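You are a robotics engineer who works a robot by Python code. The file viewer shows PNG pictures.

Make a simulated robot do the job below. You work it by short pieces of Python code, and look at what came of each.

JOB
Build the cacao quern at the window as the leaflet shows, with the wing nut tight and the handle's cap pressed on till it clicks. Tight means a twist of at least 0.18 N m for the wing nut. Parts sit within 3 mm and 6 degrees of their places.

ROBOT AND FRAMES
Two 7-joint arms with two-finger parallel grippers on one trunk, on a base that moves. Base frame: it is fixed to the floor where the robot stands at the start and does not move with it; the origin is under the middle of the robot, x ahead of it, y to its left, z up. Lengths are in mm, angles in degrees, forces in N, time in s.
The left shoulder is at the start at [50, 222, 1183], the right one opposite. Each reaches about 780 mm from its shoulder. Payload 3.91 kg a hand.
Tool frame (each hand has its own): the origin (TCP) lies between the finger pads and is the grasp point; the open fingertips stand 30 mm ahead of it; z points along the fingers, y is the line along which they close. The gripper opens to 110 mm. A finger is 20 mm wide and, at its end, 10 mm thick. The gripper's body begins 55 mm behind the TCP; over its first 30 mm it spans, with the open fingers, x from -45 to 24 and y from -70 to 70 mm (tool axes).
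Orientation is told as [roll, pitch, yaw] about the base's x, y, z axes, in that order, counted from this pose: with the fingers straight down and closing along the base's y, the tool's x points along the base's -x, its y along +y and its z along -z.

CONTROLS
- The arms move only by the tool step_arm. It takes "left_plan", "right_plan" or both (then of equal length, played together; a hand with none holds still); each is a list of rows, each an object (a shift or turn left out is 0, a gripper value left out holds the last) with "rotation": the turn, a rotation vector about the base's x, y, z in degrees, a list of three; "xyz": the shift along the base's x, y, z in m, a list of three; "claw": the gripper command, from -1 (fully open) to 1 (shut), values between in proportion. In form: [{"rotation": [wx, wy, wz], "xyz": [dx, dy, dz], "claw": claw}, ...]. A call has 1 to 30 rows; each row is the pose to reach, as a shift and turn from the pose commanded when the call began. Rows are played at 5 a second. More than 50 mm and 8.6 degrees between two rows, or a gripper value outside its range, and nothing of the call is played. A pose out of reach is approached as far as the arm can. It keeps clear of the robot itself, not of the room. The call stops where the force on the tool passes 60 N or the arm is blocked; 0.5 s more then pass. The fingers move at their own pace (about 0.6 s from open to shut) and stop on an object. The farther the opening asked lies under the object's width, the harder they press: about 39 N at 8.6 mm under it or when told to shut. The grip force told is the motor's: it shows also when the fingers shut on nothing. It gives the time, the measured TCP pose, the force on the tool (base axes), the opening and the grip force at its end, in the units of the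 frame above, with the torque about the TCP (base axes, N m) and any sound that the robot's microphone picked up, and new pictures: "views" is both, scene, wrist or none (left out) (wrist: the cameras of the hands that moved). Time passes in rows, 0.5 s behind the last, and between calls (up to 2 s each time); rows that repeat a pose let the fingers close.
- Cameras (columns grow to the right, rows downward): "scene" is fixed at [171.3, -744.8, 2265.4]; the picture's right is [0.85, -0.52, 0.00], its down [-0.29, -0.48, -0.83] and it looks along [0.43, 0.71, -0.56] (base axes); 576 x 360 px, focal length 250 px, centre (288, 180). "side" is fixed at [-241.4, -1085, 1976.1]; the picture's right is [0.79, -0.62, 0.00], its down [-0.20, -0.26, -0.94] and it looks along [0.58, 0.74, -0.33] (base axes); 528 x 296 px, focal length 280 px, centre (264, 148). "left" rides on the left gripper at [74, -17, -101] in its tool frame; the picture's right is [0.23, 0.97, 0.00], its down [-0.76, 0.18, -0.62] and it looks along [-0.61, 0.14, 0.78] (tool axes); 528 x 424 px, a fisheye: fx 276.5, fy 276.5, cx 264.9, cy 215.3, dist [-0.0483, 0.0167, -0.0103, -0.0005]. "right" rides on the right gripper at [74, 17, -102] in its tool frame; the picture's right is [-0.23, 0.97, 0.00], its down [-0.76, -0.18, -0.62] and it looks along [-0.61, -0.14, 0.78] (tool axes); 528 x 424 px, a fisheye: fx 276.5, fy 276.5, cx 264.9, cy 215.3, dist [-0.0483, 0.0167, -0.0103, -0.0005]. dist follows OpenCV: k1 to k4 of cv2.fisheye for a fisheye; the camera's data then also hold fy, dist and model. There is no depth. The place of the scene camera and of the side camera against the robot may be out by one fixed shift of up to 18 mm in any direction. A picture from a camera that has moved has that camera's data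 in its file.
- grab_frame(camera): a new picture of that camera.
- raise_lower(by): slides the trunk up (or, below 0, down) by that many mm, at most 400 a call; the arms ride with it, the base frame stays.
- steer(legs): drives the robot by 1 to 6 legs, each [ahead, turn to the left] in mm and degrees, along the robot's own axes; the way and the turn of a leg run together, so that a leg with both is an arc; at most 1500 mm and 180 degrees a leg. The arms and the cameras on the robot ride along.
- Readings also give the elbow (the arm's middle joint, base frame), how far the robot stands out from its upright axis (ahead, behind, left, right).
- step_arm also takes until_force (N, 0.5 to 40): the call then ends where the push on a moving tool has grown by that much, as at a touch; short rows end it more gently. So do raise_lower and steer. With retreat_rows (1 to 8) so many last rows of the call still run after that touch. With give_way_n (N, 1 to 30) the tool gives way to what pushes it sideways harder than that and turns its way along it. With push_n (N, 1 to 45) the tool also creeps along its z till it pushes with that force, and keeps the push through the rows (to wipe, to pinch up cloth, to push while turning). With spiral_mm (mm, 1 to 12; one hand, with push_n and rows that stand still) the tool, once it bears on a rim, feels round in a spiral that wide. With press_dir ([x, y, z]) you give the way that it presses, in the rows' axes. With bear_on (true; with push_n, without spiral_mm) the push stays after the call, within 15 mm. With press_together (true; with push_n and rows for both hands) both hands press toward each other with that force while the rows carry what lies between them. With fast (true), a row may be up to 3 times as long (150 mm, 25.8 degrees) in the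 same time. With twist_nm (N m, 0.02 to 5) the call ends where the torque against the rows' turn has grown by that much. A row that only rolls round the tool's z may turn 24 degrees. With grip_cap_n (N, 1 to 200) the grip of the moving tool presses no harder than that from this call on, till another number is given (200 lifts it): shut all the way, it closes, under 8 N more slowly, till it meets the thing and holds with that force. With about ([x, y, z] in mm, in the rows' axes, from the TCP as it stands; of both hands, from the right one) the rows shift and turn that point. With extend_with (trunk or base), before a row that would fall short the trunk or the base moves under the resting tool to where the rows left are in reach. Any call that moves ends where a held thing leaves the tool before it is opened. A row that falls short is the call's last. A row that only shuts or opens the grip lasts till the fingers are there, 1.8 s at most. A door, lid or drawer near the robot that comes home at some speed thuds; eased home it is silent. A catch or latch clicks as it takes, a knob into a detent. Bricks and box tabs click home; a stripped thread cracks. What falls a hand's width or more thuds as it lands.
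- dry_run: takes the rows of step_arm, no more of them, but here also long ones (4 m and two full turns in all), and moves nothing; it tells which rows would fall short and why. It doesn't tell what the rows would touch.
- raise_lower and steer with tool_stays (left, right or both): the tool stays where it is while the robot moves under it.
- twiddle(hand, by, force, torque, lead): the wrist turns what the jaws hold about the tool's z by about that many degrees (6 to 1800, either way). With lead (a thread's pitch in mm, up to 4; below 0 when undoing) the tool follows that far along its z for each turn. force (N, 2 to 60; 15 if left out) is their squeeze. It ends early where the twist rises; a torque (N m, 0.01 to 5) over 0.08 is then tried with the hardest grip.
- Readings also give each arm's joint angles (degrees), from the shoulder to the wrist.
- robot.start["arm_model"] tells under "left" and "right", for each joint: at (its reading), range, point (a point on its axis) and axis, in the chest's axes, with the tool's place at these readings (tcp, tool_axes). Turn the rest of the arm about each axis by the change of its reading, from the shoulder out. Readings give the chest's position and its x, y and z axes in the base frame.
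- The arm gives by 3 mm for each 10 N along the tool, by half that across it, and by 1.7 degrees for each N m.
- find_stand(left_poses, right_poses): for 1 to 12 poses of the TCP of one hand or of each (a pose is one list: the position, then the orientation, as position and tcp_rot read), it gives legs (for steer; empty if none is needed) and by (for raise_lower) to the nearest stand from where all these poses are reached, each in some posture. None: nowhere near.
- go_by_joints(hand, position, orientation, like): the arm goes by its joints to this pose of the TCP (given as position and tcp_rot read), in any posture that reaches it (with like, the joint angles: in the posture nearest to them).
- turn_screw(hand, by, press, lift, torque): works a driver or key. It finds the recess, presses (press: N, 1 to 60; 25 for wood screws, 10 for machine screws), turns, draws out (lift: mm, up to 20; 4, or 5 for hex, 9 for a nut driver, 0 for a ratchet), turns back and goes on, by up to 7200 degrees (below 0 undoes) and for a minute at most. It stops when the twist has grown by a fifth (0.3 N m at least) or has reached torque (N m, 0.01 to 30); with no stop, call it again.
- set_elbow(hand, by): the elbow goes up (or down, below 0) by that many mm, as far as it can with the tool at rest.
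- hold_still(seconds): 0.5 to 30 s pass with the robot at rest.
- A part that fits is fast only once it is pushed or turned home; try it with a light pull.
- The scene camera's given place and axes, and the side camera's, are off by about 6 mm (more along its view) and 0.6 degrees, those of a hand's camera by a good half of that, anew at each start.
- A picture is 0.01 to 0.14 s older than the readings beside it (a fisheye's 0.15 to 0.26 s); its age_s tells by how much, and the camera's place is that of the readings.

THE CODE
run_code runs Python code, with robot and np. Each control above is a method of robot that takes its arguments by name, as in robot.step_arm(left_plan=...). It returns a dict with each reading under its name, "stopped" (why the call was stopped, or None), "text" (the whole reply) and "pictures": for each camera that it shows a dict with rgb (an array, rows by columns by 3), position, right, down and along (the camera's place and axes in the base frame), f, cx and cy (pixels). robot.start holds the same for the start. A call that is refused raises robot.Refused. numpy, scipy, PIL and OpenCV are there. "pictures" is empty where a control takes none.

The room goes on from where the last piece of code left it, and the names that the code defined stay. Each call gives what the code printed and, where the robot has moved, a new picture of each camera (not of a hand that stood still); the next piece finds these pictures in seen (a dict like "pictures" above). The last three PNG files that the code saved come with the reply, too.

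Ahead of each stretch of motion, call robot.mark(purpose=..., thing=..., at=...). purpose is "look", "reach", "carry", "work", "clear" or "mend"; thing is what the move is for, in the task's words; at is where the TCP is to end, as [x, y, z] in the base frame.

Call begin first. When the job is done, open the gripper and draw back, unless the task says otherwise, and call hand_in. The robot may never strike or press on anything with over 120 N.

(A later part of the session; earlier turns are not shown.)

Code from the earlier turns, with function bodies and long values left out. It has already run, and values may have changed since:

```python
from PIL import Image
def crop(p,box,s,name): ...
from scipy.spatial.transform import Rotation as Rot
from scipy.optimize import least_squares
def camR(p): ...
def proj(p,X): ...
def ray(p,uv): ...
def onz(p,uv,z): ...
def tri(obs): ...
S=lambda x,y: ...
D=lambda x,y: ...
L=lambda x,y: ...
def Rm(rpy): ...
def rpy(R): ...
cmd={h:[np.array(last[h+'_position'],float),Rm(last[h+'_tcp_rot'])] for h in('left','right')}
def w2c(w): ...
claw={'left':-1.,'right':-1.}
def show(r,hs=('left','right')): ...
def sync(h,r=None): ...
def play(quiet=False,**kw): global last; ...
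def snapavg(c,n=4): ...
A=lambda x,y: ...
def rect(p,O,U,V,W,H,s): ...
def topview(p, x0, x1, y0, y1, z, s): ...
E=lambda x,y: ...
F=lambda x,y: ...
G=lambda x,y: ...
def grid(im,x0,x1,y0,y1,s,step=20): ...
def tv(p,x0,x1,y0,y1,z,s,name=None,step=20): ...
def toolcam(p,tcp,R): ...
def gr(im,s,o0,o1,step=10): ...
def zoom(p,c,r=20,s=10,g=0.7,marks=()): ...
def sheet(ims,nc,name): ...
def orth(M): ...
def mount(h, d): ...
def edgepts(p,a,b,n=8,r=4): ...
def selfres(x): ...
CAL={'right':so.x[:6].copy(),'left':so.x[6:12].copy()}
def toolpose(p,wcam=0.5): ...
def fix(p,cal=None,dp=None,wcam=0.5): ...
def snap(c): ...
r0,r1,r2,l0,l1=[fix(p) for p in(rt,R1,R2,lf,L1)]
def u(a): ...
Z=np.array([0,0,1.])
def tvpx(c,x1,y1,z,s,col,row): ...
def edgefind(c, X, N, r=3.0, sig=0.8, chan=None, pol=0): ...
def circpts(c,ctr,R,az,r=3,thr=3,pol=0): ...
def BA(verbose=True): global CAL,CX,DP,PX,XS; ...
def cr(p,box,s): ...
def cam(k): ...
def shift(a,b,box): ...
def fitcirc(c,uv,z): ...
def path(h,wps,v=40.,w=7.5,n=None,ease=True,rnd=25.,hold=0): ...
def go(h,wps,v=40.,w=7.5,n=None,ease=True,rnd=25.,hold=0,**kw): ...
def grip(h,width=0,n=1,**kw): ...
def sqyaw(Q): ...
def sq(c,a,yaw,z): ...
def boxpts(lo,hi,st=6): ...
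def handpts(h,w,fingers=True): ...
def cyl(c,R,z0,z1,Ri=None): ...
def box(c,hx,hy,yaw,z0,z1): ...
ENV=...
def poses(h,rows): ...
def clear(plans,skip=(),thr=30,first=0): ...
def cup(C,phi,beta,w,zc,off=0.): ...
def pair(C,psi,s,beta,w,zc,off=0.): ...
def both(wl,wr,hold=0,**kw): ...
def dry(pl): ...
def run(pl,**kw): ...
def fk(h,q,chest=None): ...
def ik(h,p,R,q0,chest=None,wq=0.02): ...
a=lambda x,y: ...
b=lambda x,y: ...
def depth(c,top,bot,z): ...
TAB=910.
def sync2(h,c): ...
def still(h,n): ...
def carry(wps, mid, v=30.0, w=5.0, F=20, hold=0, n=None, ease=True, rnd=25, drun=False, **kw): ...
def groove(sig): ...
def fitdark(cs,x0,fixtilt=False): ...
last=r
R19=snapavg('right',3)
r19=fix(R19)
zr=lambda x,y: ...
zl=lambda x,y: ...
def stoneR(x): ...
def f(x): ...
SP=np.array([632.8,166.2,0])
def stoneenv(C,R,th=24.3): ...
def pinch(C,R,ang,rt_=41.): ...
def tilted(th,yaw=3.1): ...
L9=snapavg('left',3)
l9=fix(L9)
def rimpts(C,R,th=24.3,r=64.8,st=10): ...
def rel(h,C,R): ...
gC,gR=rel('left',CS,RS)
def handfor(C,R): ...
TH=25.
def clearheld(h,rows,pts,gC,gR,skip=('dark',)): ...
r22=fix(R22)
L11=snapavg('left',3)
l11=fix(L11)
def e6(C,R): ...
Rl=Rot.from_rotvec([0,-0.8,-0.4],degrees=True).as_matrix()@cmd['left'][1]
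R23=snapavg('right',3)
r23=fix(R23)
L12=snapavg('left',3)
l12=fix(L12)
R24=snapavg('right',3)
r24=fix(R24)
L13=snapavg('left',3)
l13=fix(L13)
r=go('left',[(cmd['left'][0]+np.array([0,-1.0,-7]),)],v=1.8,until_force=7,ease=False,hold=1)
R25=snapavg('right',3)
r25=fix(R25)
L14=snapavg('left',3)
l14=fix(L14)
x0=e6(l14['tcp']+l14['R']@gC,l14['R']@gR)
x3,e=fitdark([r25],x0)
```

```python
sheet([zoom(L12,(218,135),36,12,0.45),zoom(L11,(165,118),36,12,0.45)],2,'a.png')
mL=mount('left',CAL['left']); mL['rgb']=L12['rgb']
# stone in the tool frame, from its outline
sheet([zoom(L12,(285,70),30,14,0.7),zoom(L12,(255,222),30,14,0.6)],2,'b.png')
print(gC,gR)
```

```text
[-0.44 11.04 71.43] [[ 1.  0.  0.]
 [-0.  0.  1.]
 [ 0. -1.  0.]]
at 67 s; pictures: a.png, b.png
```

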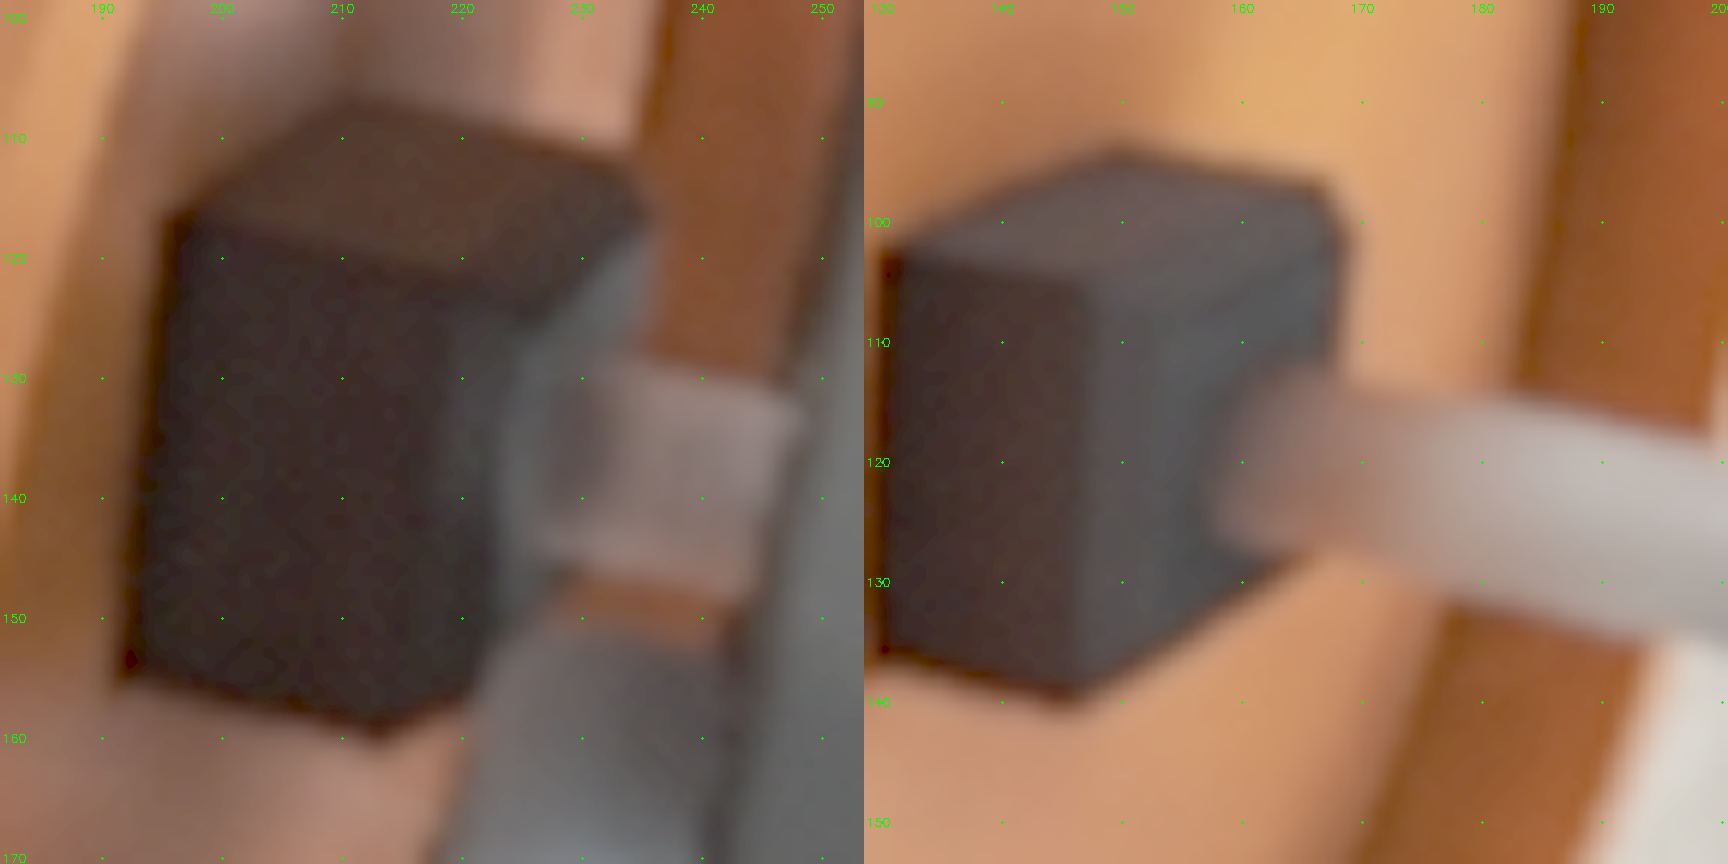

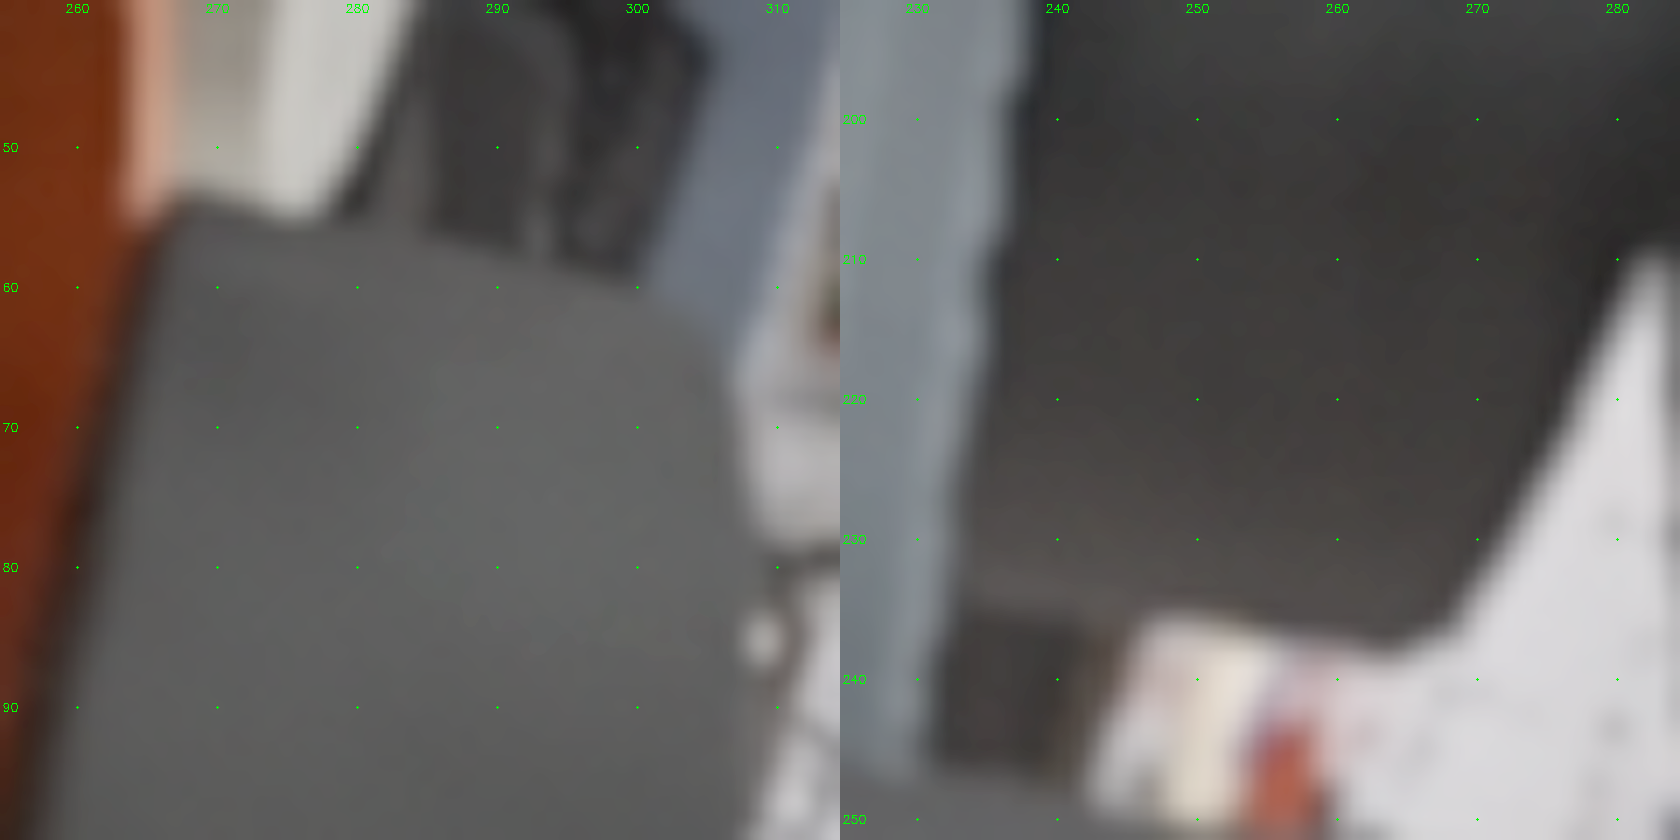

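```python
def postfit(c,obs):
    def f(x):
        res=[]
        for (i,j,lv),uv in obs:
            a={0:15,1:15,2:x[5]}[lv]; z={0:x[2]-x[3],1:x[2]-x[4],2:x[2]}[lv]
            res+=list(proj(c,np.r_[x[:2],z]+a*(i*u(3.1)+j*u(93.1)))[0]-uv)
        return res+[(x[3]-25)/3,(x[4]-4)/3,(x[5]-12)/1]
    s=least_squares(f,[633,165,972,25,4,12]); return s.x,np.std(s.fun)
print(postfit(l12,[((1,-1,0),(210.5,106.5)),((1,-1,1),(233.5,112)),((1,-1,2),(236.5,117)),((1,1,1),(220.5,122)),((1,1,2),(226,126)),((-1,1,1),(213,161))]))
print(postfit(l11,[((1,-1,0),(149.5,93.5)),((1,-1,1),(167,96.3)),((1,-1,2),(169.3,101)),((1,1,1),(147.5,105)),((-1,1,1),(146,141))]))
# stone outline: two tangent rays in the tool frame
for pa,pb in (((275,55.3),(250,235.2)),((293,58.5),(260,237.3))):
    da,db=ray(mL,[pa,pb])[:,[0,2]]; da/=np.linalg.norm(da); db/=np.linalg.norm(db); half=np.arccos(da@db)/2; m=(da+db)/np.linalg.norm(da+db)
    print(mL['position'][[0,2]]+m*64.8/np.sin(half))
cb=np.array([-0.44,-12.85,71.4])
for c in(l12,l13,l14): print(c['tcp']+c['R']@cb)
```

```text
(array([629.11, 155.2 , 970.04,  22.78,   4.1 ,  12.18]), np.float64(0.5385883939529215))
(array([629.  , 156.05, 970.46,  22.79,   4.43,  12.07]), np.float64(0.25319156420185035))
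[-2.25 74.43]
[-1.34 73.07]
[632.18 162.96 983.71]
[632.17 163.51 976.41]
[632.7  163.58 975.88]
at 67 s; pictures: none, as the robot has not moved
```

```python
Hq=onz(r25,[(189.7,81.3),(221,79.3),(220.2,109.2),(189.5,111.2)],1002); print('hole yaw',sqyaw(Hq))
# small parts, from the earlier pictures
sheet([zoom(L9,(60,205),60,7,0.8),zoom(R19,(95,70),60,7,0.8)],2,'a.png')
gC=np.array([-1.2,12.5,72.8]); sync2('left',l14)
for th in(10,14,18):
    R2_=Rot.from_rotvec(th*u(33.1),degrees=True).as_matrix()@Rot.from_euler('z',33.1,degrees=True).as_matrix()
    C2=SP+Z*969+R2_[:,2]*TH; p,R=handfor(C2,R2_); q,e=ik('left',p,R,np.array(last['left_joint angles'])); X=p+handpts('left',26)@R.T
    print(th,p,q,round(e,2),'elbow',fk('left',q)[2][3],{k:round(float(g(X).min()),1) for k,g in ENV.items() if k!='dark' and g(X).min()<35})
```

```text
hole yaw -25.74676702222947
10 [595.82 225.08 993.91] [ 47.79  67.61 -66.68  95.55 -11.49  29.7  -12.05] 0.02 elbow [ 237.53  489.81 1104.9 ] {'table': 24.4, 'base': 0.7, 'tray': -0.1, 'spindle': 30.0, 'pin': 3.9, 'pinblock': 15.1, 'hopper': 7.8, 'cap': 12.6}
14 [596.86 223.49 998.7 ] [ 54.33  68.72 -72.08  97.14 -18.32  27.89  -3.32] 0.02 elbow [ 241.43  492.04 1118.28] {'table': 34.0, 'base': 4.7, 'tray': 5.9, 'spindle': 27.0, 'pin': 3.9, 'pinblock': 22.4, 'hopper': 24.7, 'cap': 23.2}
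18 [ 598.08  221.61 1003.35] [ 61.09  69.27 -77.48  98.42 -26.46  26.95   6.68] 0.02 elbow [ 245.99  493.07 1130.65] {'base': 14.2, 'tray': 11.4, 'spindle': 23.7, 'pin': 3.9, 'pinblock': 32.8, 'cap': 33.6}
at 67 s; pictures: a.png
```

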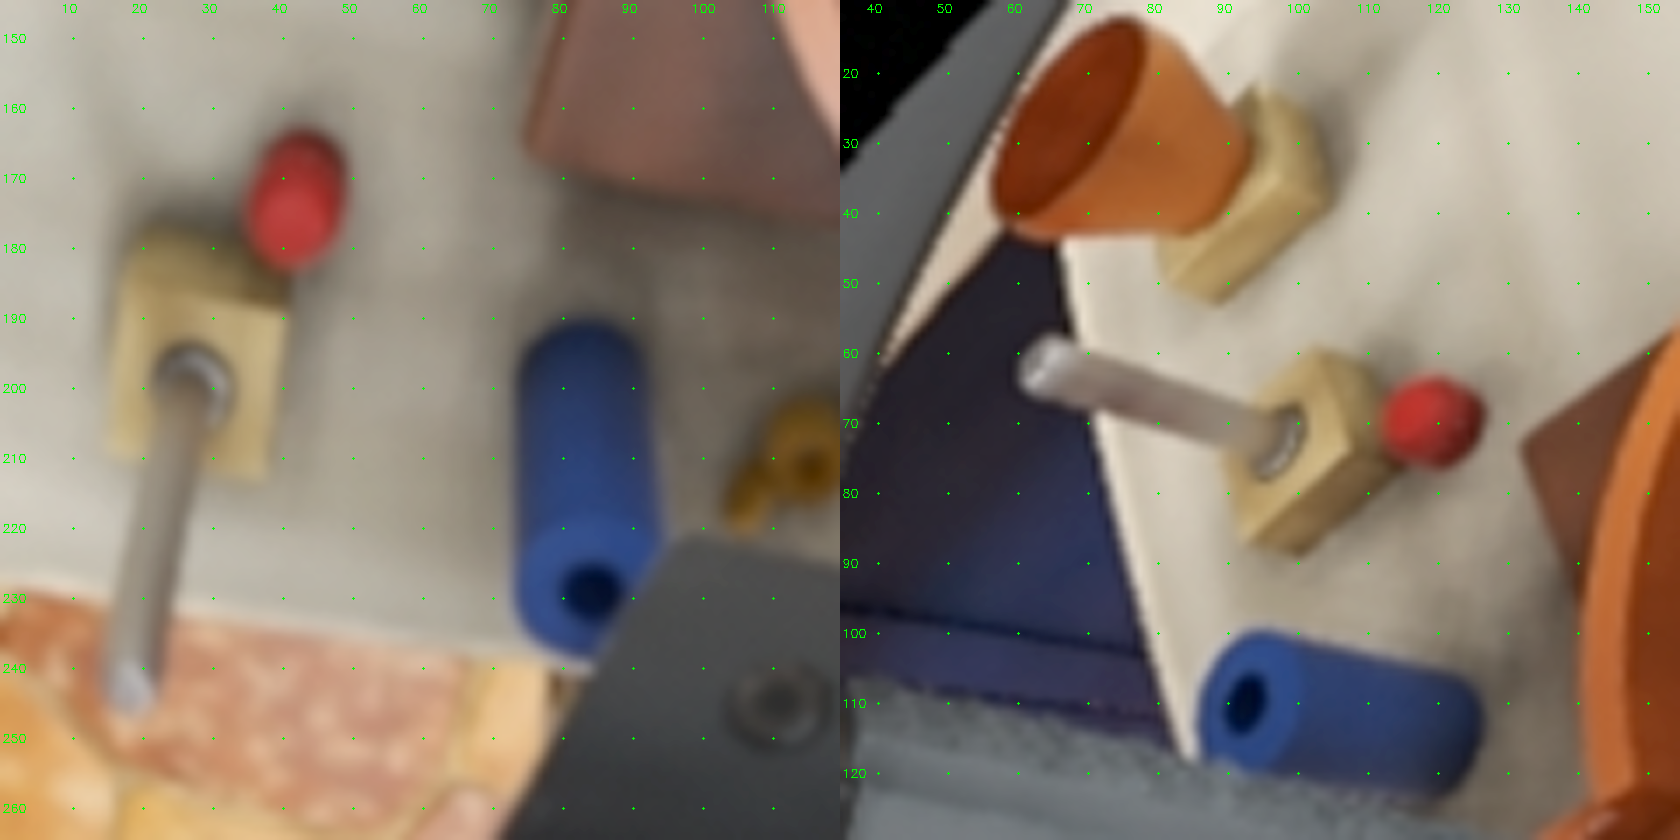

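```python
print('pin top',tri([(l9,(18.3,243)),(r19,(63.5,62)),(l1,F(851,283))]))
r=grip('left',31,quiet=True); r=grip('left',37,n=2)
r=go('left',[(cmd['left'][0]+36*u(93),)],v=6,ease=False,until_force=8,hold=1)
R26=snapavg('right',3); r26=fix(R26); L15=snapavg('left',3); l15=fix(L15)
x3,e=fitdark([r26],(633,163,997,2,0,3)); print(x3,e,'bottom centre',x3[:3]-TH*stoneR(x3)[:,2])
sheet([zoom(L15,(245,130),80,6,0.6),zoom(R26,(210,90),40,12,0.6)],2,'a.png')
```

```text
pin top (array([ 476.2 ,  301.25, 1000.02]), [array([-0.4, -1.2]), array([-0.8,  0.2]), array([-0.5, -0.2])])
left p [ 629.2  231.1 1002.5] rot [  78.8    0.7 -177.2] F [-1.5 -1.6  7.9] T [0.17 0.18 0.06] w 36.3 g 0.0 q [ 65.  46. -71.  52. -24.  80. -10.]
t 69.6 stopped: None {'left_mean force': [-0.84, -1.3, 7.82], 'right_mean force': [-0.11, 0.35, 0.16], "left joints allow a turn about the tool's z of": [170.0, -200.0], 'stops so far': '2, the hardest at 104 N'}
left p [ 627.7  235.2 1004.4] rot [  79.1    0.7 -177.4] F [-1.6  2.   3.2] T [0.15 0.13 0.04] w 37.1 g 0.2 q [ 64.  46. -71.  52. -24.  81. -10.]
t 70.8 stopped: stopped in row 3 (left hand): the force on the tool changed by as much as was asked; the commanded pose now lies on the row's line, as far along as the tool got {"left joints allow a turn about the tool's z of": [170.0, -200.0], 'stops so far': '2, the hardest at 104 N', 'stopped in row 3 (left hand)': "the force on the tool changed by as much as was asked; the commanded pose now lies on the row's line, as far along as the tool got"}
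[ 633.48  159.19 1002.6     6.53    0.      2.83] 0.75 bottom centre [633.48 162.04 977.76]
at 71 s; pictures: scene, left, side, a.png
```

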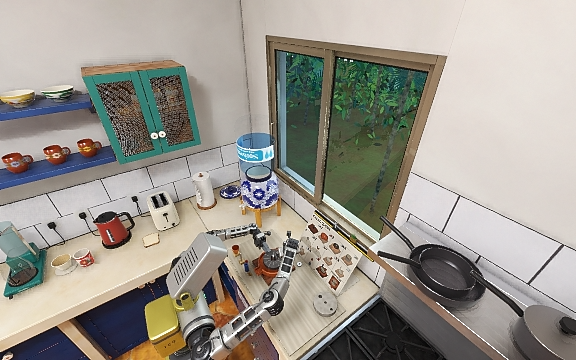

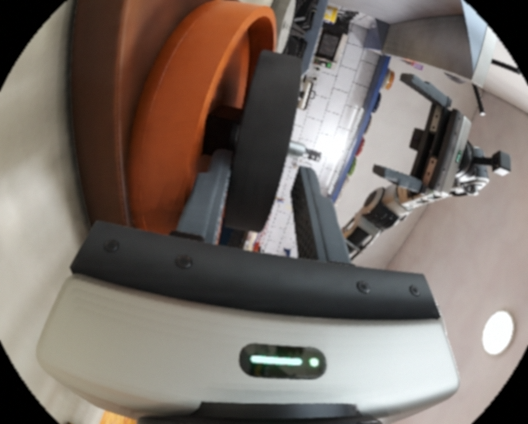

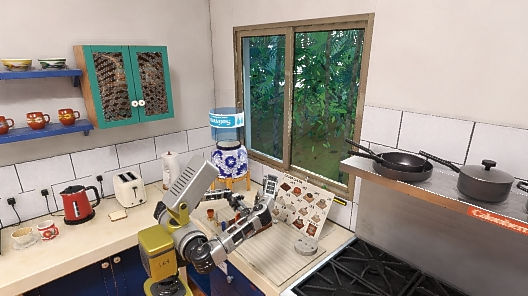

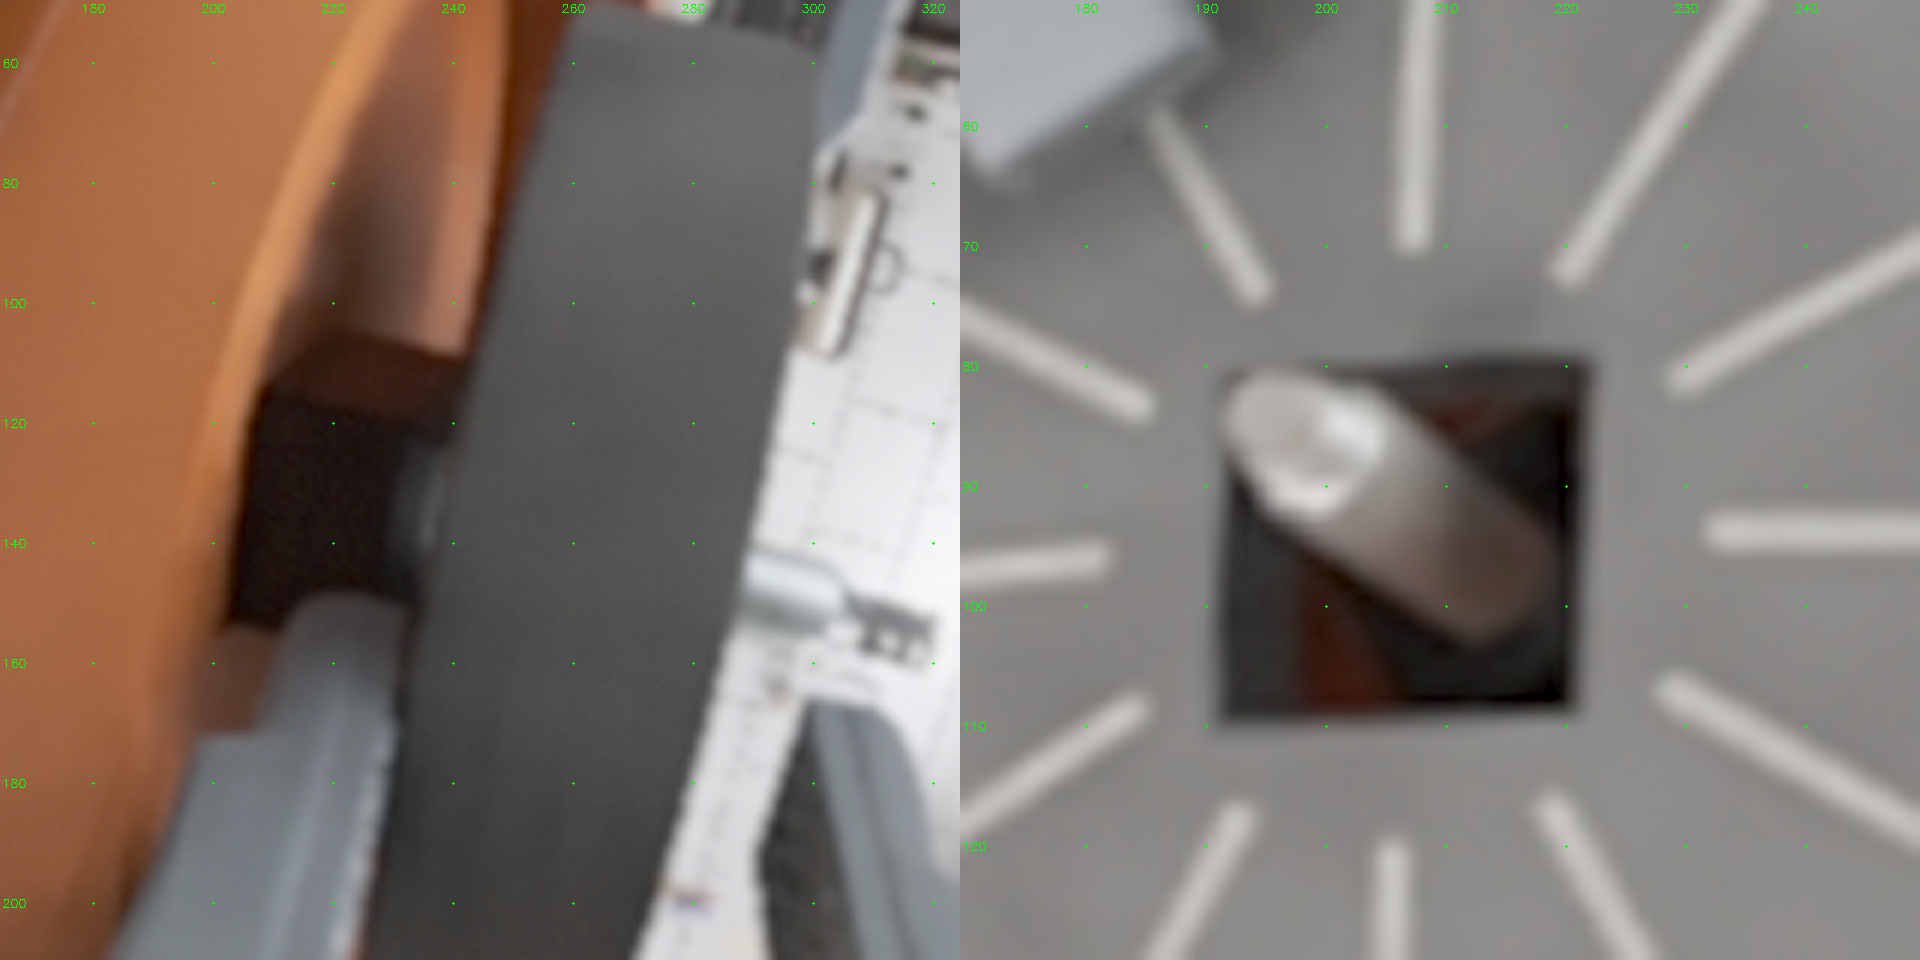

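```python
ENV['pin']=cyl((476.5,301.5),7,TAB,1001)
sync2('left',l15)
Pv=np.array([628,257,972.]); dR=Rot.from_rotvec(9*u(3),degrees=True).as_matrix()
p1=Pv+dR@(cmd['left'][0]-Pv)+Z*2.0; Rn=dR@cmd['left'][1]
rows=path('left',[(p1-Rn[:,2]*3,Rn),(p1-Rn[:,2]*30,Rn)],v=4,w=2,ease=False,rnd=0,hold=1)
r=play(left_plan=rows,until_force=9)
R27=snapavg('right',3); r27=fix(R27); L16=snapavg('left',3); l16=fix(L16)
x3,e=fitdark([r27],(633,163,997,2,0,3)); print(x3,e,'bottom centre',x3[:3]-TH*stoneR(x3)[:,2])
sheet([zoom(L16,(245,130),80,6,0.6),zoom(R27,(210,90),40,12,0.6)],2,'a.png')
```

```text
left p [ 626.2  256.6 1012.1] rot [  70.2    0.9 -177.5] F [-0.2  0.6  0.1] T [-0.05  0.03 -0.02] w 37.2 g 0.1 q [ 69.  49. -74.  54. -30.  81.  -6.]
t 73.6 stopped: None {"left joints allow a turn about the tool's z of": [170.0, -190.0], 'stops so far': '2, the hardest at 104 N'}
[629.09 168.04 999.84  -5.25  -5.     2.9 ] 0.65 bottom centre [631.27 165.76 975.04]
at 74 s; pictures: scene, left, side, a.png
```

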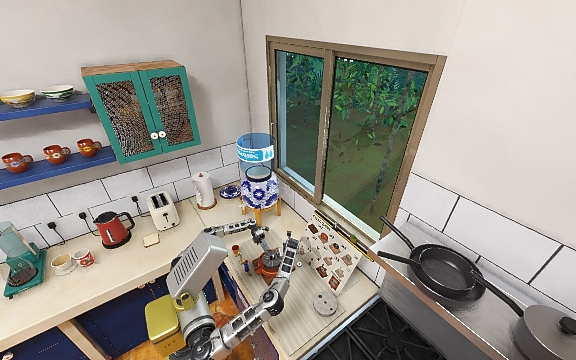

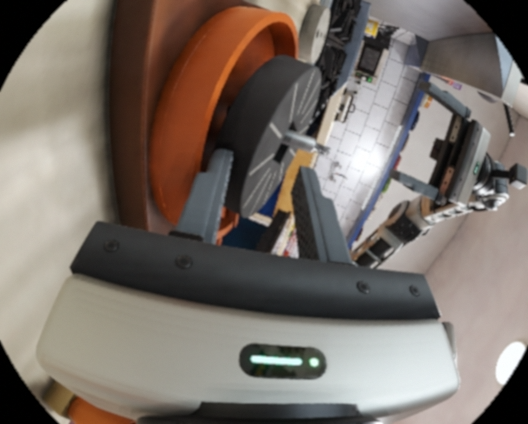

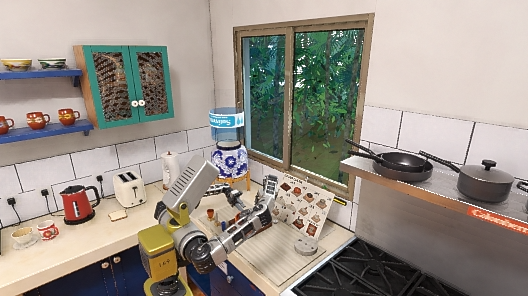

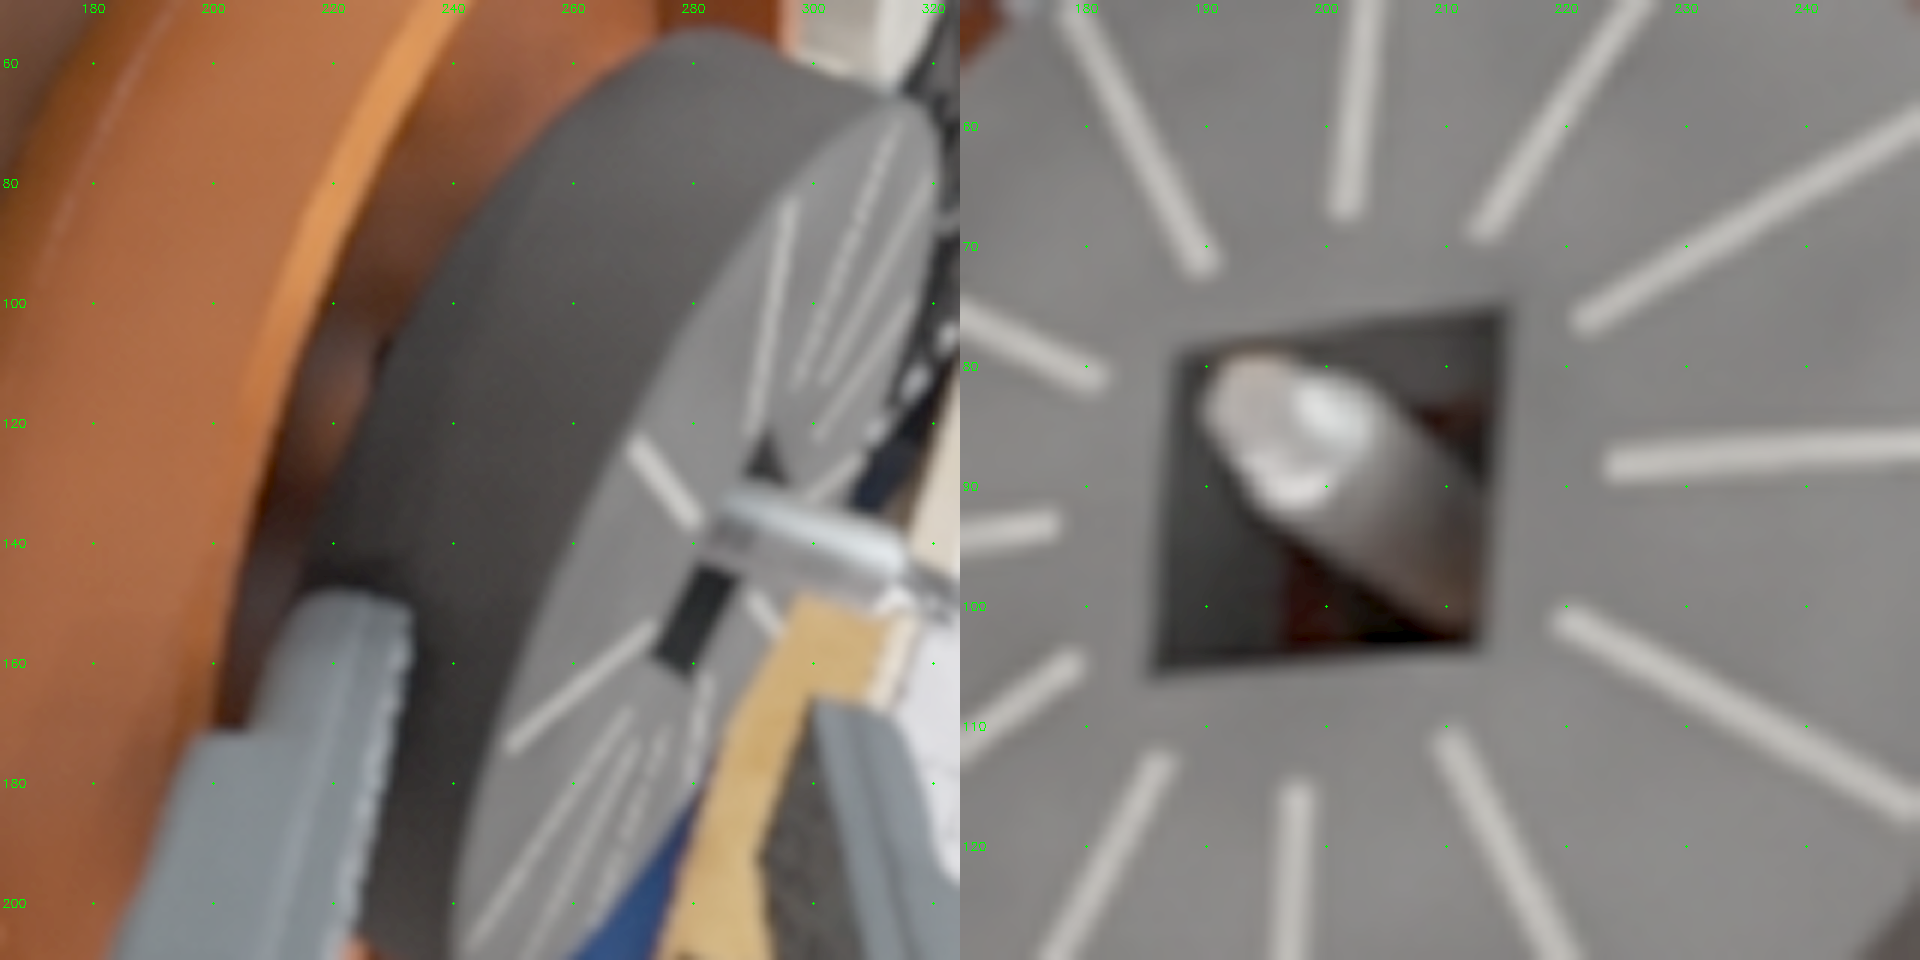

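```python
sync2('left',l16); sync2('right',r27)
x4,e=fitdark([r27,l16],x3); print(x4,e)
ENV['dark']=stoneenv(x3[:3],stoneR(x3),25)
G3=pair(SP,-7,25,27,100,1016,7)
pL=cmd['left'][0]; RL=cmd['left'][1]
Rmid=Rot.from_rotvec(0.12*Rot.from_matrix(G3['left'][1]@RL.T).as_rotvec()).as_matrix()@RL
pl=both([(pL+np.array([0,18,35]),Rmid),(G3['left'][0]+np.array([0,14,22]),G3['left'][1],100),G3['left']],[(G3['right'][0]+np.array([5,-10,40]),G3['right'][1]),G3['right']],hold=2,w=8,rnd=15)
for x in pl['left'][:9]: x['claw']=claw['left']
clear(pl); dry(pl)
```

```text
[628.79 168.15 999.79  -5.06  -5.37   2.83] 0.99
rows 17 clear {'l:tray': (16.0, 0), 'l:dark': (7.0, 0), 'r:dark': (13.2, 16)}
every row is in reach
at 74 s; pictures: scene, side
```

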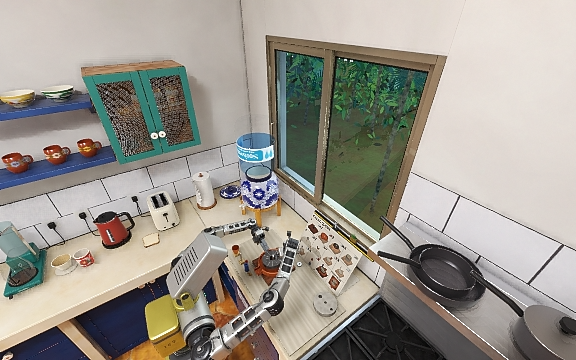

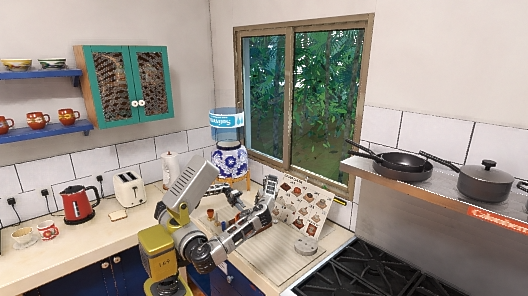

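```python
robot.mark(purpose='mend',thing='dark bed stone',at=(G3['left'][0]-Z*25).tolist())
r=run(pl)
R28=snapavg('right',3); r28=fix(R28); L17=snapavg('left',3); l17=fix(L17)
for cs in([r28],[l17],[r28,l17]): x4,e=fitdark(cs,x3); print(x4,e,x4[:3]-TH*stoneR(x4)[:,2])
Image.fromarray(np.hstack([tv(r28,545,715,85,245,x4[2],5),tv(l17,545,715,85,245,x4[2],5)])).save('a.png')
```

```text
left p [ 616.6  233.4 1038.6] rot [  0.3  27.1 108.3] F [-0.5  0.1  0.2] T [-0.03  0.03  0.04] w 99.6 g 0.0 q [ 86.  52. -81.  83. -75.  76. -42.]
right p [ 596.6  103.4 1038.6] rot [   0.2   27.  -121.8] F [ 0.1 -0.2 -0.8] T [ 0.01 -0.03  0.  ] w 100.3 g 0.0 q [ 108.    3. -111.   76.  -72.   49.   11.]
t 78.0 stopped: None {'left_mean force': [0.24, 0.2, -0.18], 'right_mean force': [0.17, 0.21, 0.07], "left joints allow a turn about the tool's z of": [130.0, -220.0], "right joints allow a turn about the tool's z of": [190.0, -180.0], 'stops so far': '2, the hardest at 104 N'}
[628.03 168.1  998.5   -5.04  -4.67   3.02] 0.52 [630.07 165.91 973.68]
[ 630.1   168.6  1000.29   -3.76   -5.52    3.01] 0.53 [632.5  166.97 975.46]
[628.95 168.14 998.1   -4.59  -4.82   2.96] 0.8 [631.05 166.14 973.27]
at 78 s; pictures: scene, right, left, side, a.png
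```

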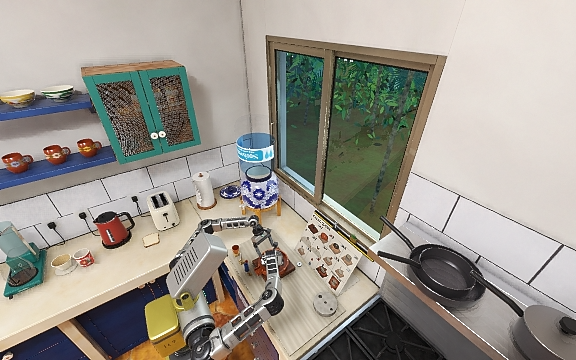

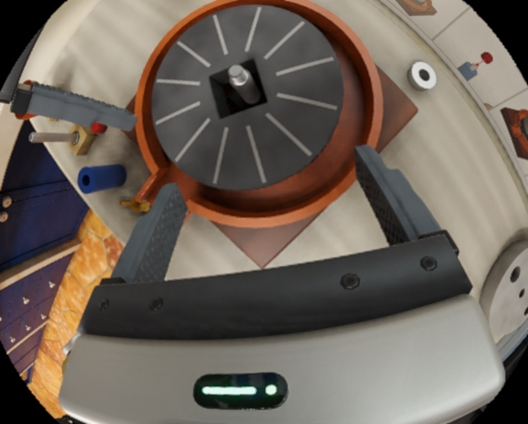

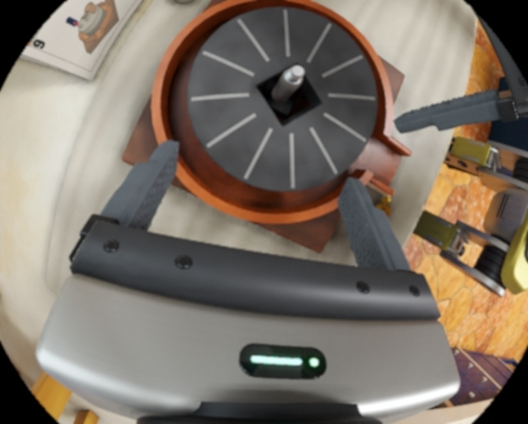

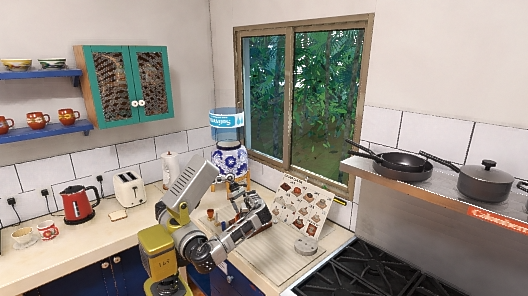

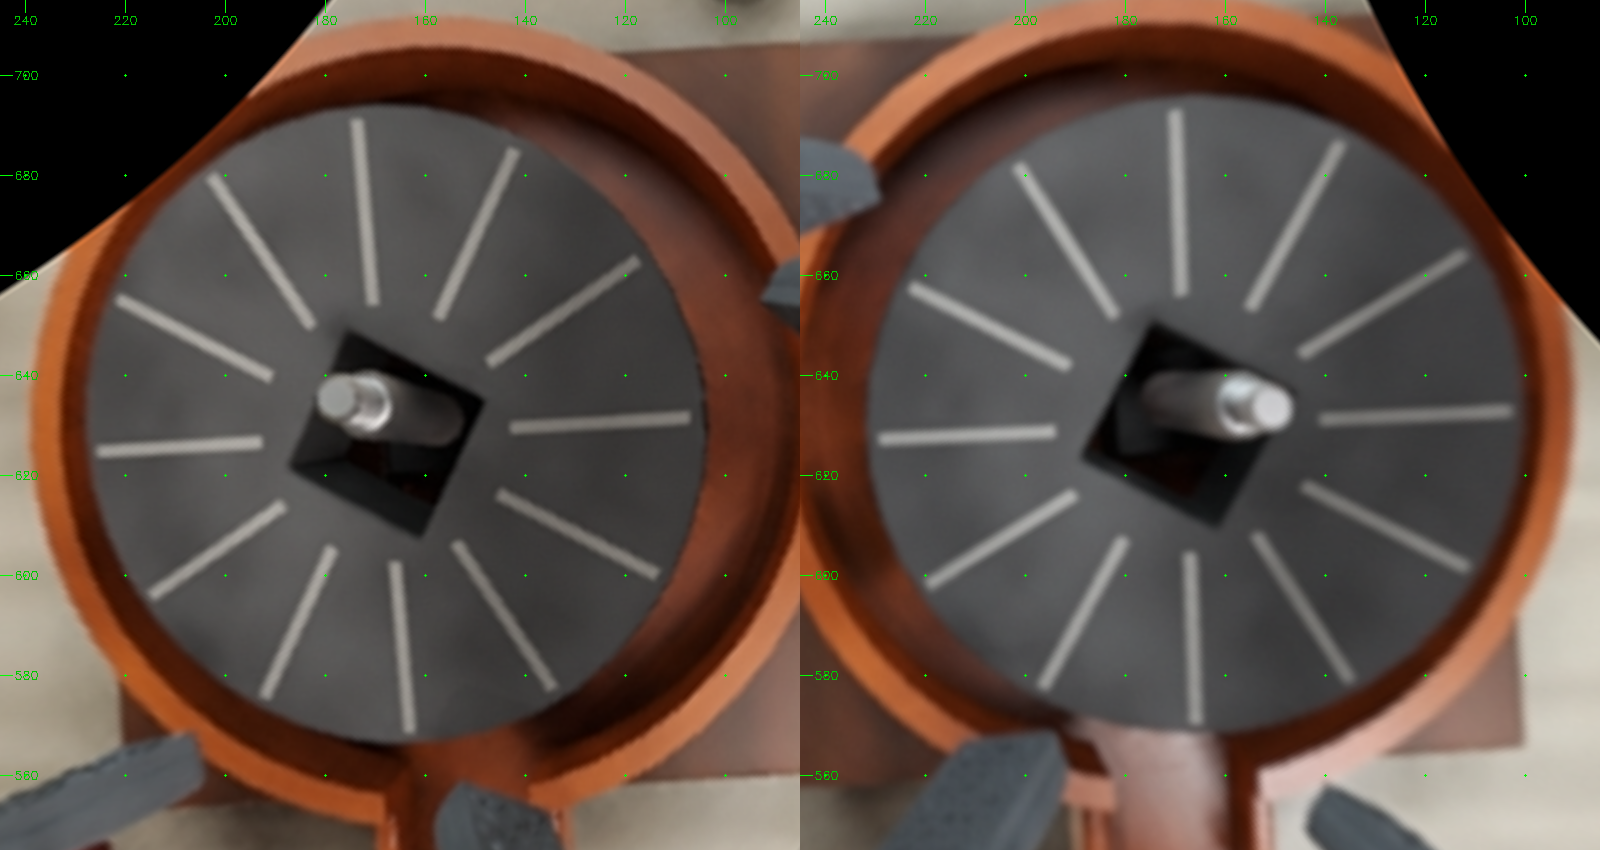

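```python
tip=tri([(r28,tvpx(r28,715,245,x4[2],5,339,398)),(l17,tvpx(l17,715,245,x4[2],5,471,409))]); print(tip)
for c in(r28,l17): print(fitcirc(c,circpts(c,SP+Z*970,88,np.r_[-40:150:6],r=4),970))
sync2('left',l17); sync2('right',r28)
def tpair(x,psi,depth,off,s=25,beta=27,w=100):
    Rt=Rot.from_euler('xy',x[3:5],degrees=True).as_matrix(); g=pair(np.zeros(3),psi,s,beta,w,-depth,off)
    return {h:(x[:3]+Rt@g[h][0],Rt@g[h][1]) for h in g}
ENV['dark']=stoneenv(x4[:3],stoneR(x4),25)
Ga=tpair(x4,-7,-6,6); Gb=tpair(x4,-7,6,4); Gc=tpair(x4,-7,8.5,0.8)
pl=both([Ga['left'],Gb['left'],Gc['left']],[Ga['right'],Gb['right'],Gc['right']],v=5,w=2,ease=False,rnd=0,hold=1)
clear(pl); dry(pl)
r=run(pl,until_force=4)
R29=snapavg('right',2); r29=fix(R29); L18=snapavg('left',2); l18=fix(L18)
x5,e=fitdark([r29,l18],x4); print(x5,e)
print(r29['tcp'],Gc['right'][0],l18['tcp'],Gc['left'][0])
```

```text
(array([ 633.52,  164.2 , 1030.59]), [array([ 1.4, -1. ]), array([1.2, 1. ])])
(array([632.11, 165.78,  88.  ]), np.float64(1.0969854712278087))
(array([633.81, 164.35,  88.36]), np.float64(0.36276996124203864))
rows 9 clear {'l:dark': (0.4, 7), 'r:dark': (0.4, 7), 'l:tray': (2.7, 8), 'r:tray': (6.4, 8), 'r:spout': (14.0, 8), 'l:spout': (24.9, 8), 'hands': (26.2, 8)}
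every row is in reach
left p [ 608.5  232.1 1005.9] rot [ -3.8  32.7 105.9] F [ 0.   1.  -0.2] T [ 0.01 -0.01  0.02] w 99.6 g 0.1 q [ 80.  57. -80.  89. -75.  66. -46.]
right p [ 594.1  114.4 1014.4] rot [   7.1   25.6 -119.2] F [-0.5 -0.1  0.7] T [0.   0.05 0.03] w 100.4 g 0.2 q [ 109.   -2. -116.   76.  -79.   47.   18.]
t 80.4 stopped: stopped in row 9 (right hand): the force on the tool changed by as much as was asked; the commanded pose now lies on the row's line, as far along as the tool got {"left joints allow a turn about the tool's z of": [120.0, -220.0], "right joints allow a turn about the tool's z of": [180.0, -190.0], 'stops so far': '2, the hardest at 104 N', 'stopped in row 9 (right hand)': "the force on the tool changed by as much as was asked; the commanded pose now lies on the row's line, as far along as the tool got"}
[628.42 169.3  997.07  -4.86  -5.25   1.75] 0.59
[ 593.15  114.21 1014.5 ] [ 593.5   114.29 1013.24] [ 608.16  233.34 1005.75] [ 608.59  230.76 1005.13]
at 80 s; pictures: scene, right, left, side
```

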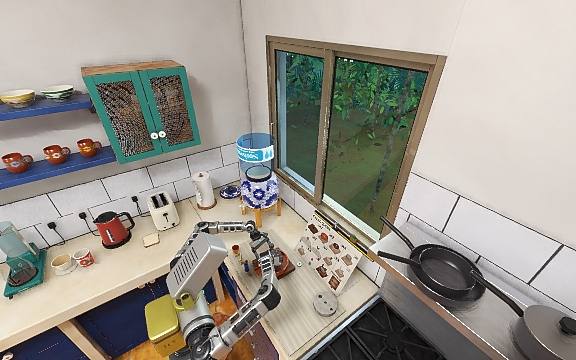

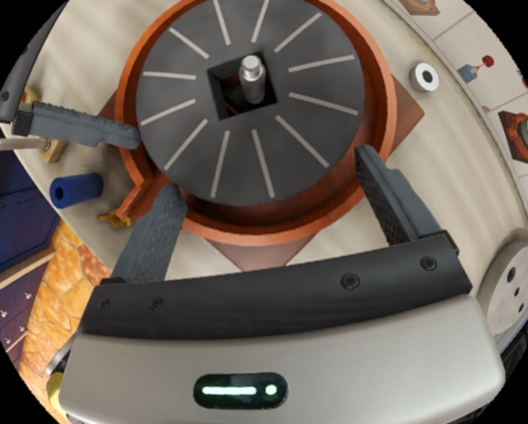

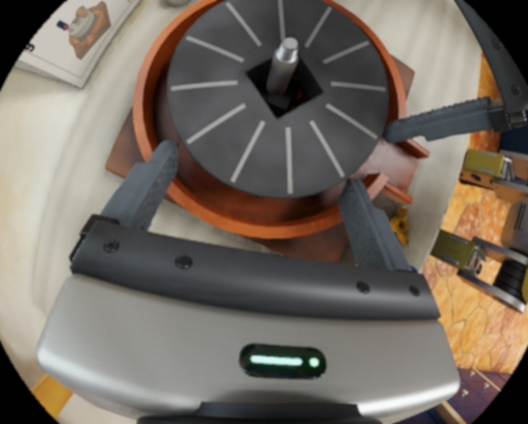

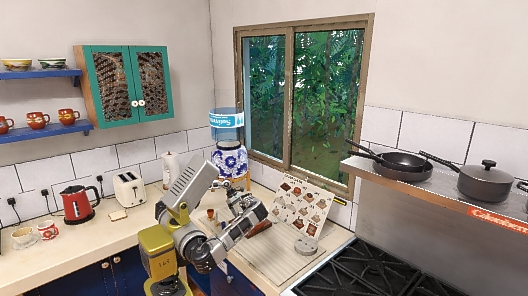

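```python
mid=x5[:3]-8*stoneR(x5)[:,2]
r=carry([((0,0,-1.2),)],mid,F=24,n=1,ease=False,hold=5)
R30=snapavg('right',2); r30=fix(R30); L19=snapavg('left',2); l19=fix(L19)
x6,e=fitdark([r30,l19],x5); print(x6,e)
def depths(cs,x,ws=None):
    out=[]
    for c in cs:
        w=last[c['h']+'_width']
        xx=fitdark([c],x)[0]
        for s in(1,-1):
            q=stoneR(x).T@(c['tcp']+c['R']@np.array([10,s*w/2,30])-x[:3]); out.append((c['h'][0],s,round(np.hypot(*q[:2]),1),round(-q[2],1)))
    print(out)
depths([r30,l19],x6)
```

```text
left p [ 606.8  229.3 1006. ] rot [ -3.9  31.3 107.6] F [ 1.8 21.4  0.7] T [0.37 0.1  0.58] w 101.7 g 8.9 q [ 80.  56. -80.  90. -78.  65. -42.]
right p [ 594.   119.6 1014.7] rot [   7.5   24.  -120.1] F [-10.4 -23.    4.5] T [-0.37  0.2  -0.35] w 102.5 g 8.8 q [ 108.   -4. -116.   74.  -78.   49.   18.]
t 81.8 stopped: None {'left_mean force': [1.83, 17.39, -0.28], 'right_mean force': [-8.9, -19.43, 4.21], "left joints allow a turn about the tool's z of": [130.0, -220.0], "right joints allow a turn about the tool's z of": [180.0, -190.0], 'stops so far': '2, the hardest at 104 N'}
[628.47 170.48 996.53  -5.54  -5.01   0.71] 0.64
[('r', 1, np.float64(65.2), np.float64(7.7)), ('r', -1, np.float64(64.2), np.float64(7.1)), ('l', 1, np.float64(65.2), np.float64(6.5)), ('l', -1, np.float64(64.7), np.float64(5.7))]
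at 82 s; pictures: scene, right, left, side
```

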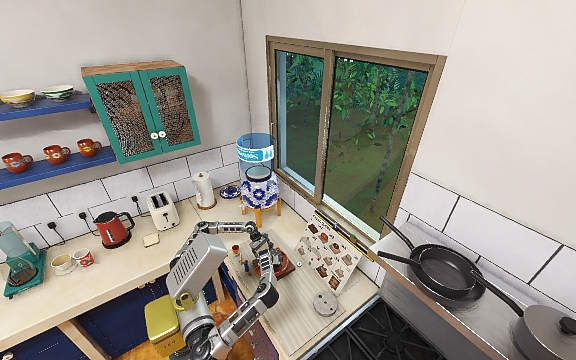

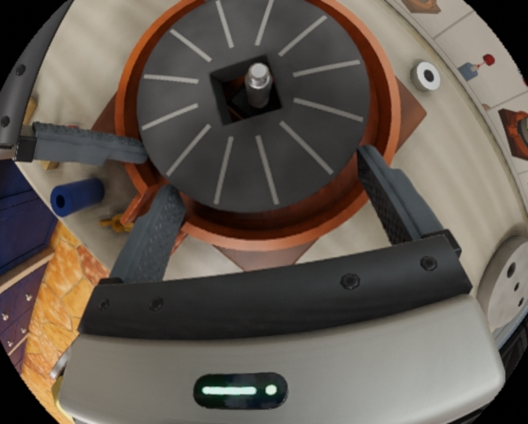

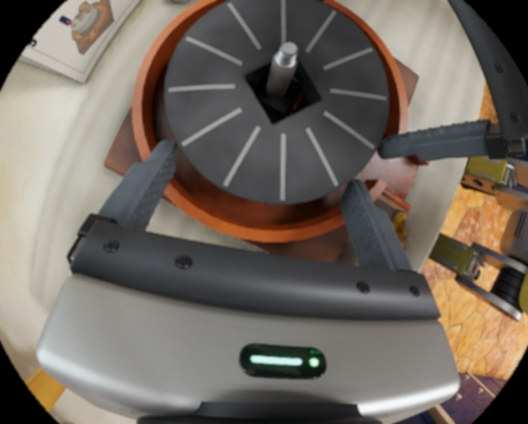

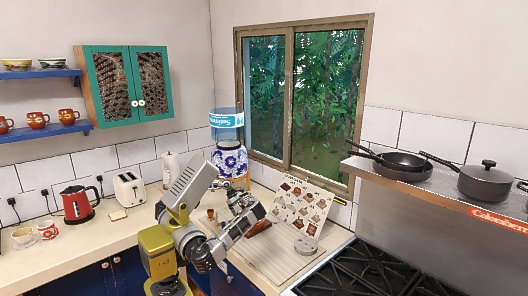

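```python
SP=np.array([633.3,164.7,0])
bc=x6[:3]-TH*stoneR(x6)[:,2]; print(bc)
Rlev=Rot.from_euler('z',x6[5],degrees=True).as_matrix()@stoneR(x6).T
Rfin=Rot.from_euler('z',33.1,degrees=True).as_matrix()@stoneR(x6).T
d=SP+Z*983-bc
wps=[(d*np.array([0.3,0.6,1]),Rot.from_matrix(Rlev).as_rotvec(degrees=True)*0.6),(d*np.array([0.5,1,1]),Rot.from_matrix(Rfin).as_rotvec(degrees=True))]
pl=carry(wps,bc,v=4,w=2.2,drun=True,rnd=2); clear(pl,skip=('dark',)); dry(pl)
r=carry(wps,bc,v=4,w=2.2,F=24,hold=2,rnd=2)
R31=snapavg('right',3); r31=fix(R31); L20=snapavg('left',3); l20=fix(L20)
x7,e=fitdark([r31,l20],np.r_[SP[:2],1003,0,0,33]); print(x7,e,x7[:3]-TH*stoneR(x7)[:,2])
depths([r31,l20],x7)
Image.fromarray(np.hstack([tv(r31,545,715,85,245,x7[2],5),tv(l20,545,715,85,245,x7[2],5)])).save('a.png')
```

```text
[630.65 168.08 971.74]
rows 22 clear {'hands': (16.4, 21), 'l:tray': (4.7, 0), 'l:spout': (24.1, 0), 'r:tray': (9.3, 0), 'r:spout': (16.8, 0)}
every row is in reach
left p [ 594.6  200.2 1020.3] rot [ -0.6  23.9 141.8] F [-7.6 25.1 -1.9] T [0.46 0.32 0.78] w 102.5 g 11.4 q [ 87.  54. -85. 102. -96.  70.  12.]
right p [ 641.3  104.5 1018.5] rot [ -0.2  25.6 -91.7] F [  5.7 -24.   -4.9] T [-0.66 -0.11 -0.36] w 103.1 g 10.5 q [ 94.  -5. -99.  43. -63.  68. -45.]
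t 86.8 stopped: None {'left_mean force': [-7.51, 23.21, -1.82], 'right_mean force': [6.16, -23.12, -5.45], "left joints allow a turn about the tool's z of": [180.0, -160.0], "right joints allow a turn about the tool's z of": [230.0, -120.0], 'stops so far': '2, the hardest at 104 N'}
[626.59 161.54 993.86   5.72 -11.33  36.24] 1.32 [631.5  163.99 969.47]
[('r', 1, np.float64(75.9), np.float64(7.9)), ('r', -1, np.float64(48.4), np.float64(-12.3)), ('l', 1, np.float64(47.5), np.float64(-12.6)), ('l', -1, np.float64(69.0), np.float64(6.7))]
at 87 s; pictures: scene, right, left, side, a.png
```

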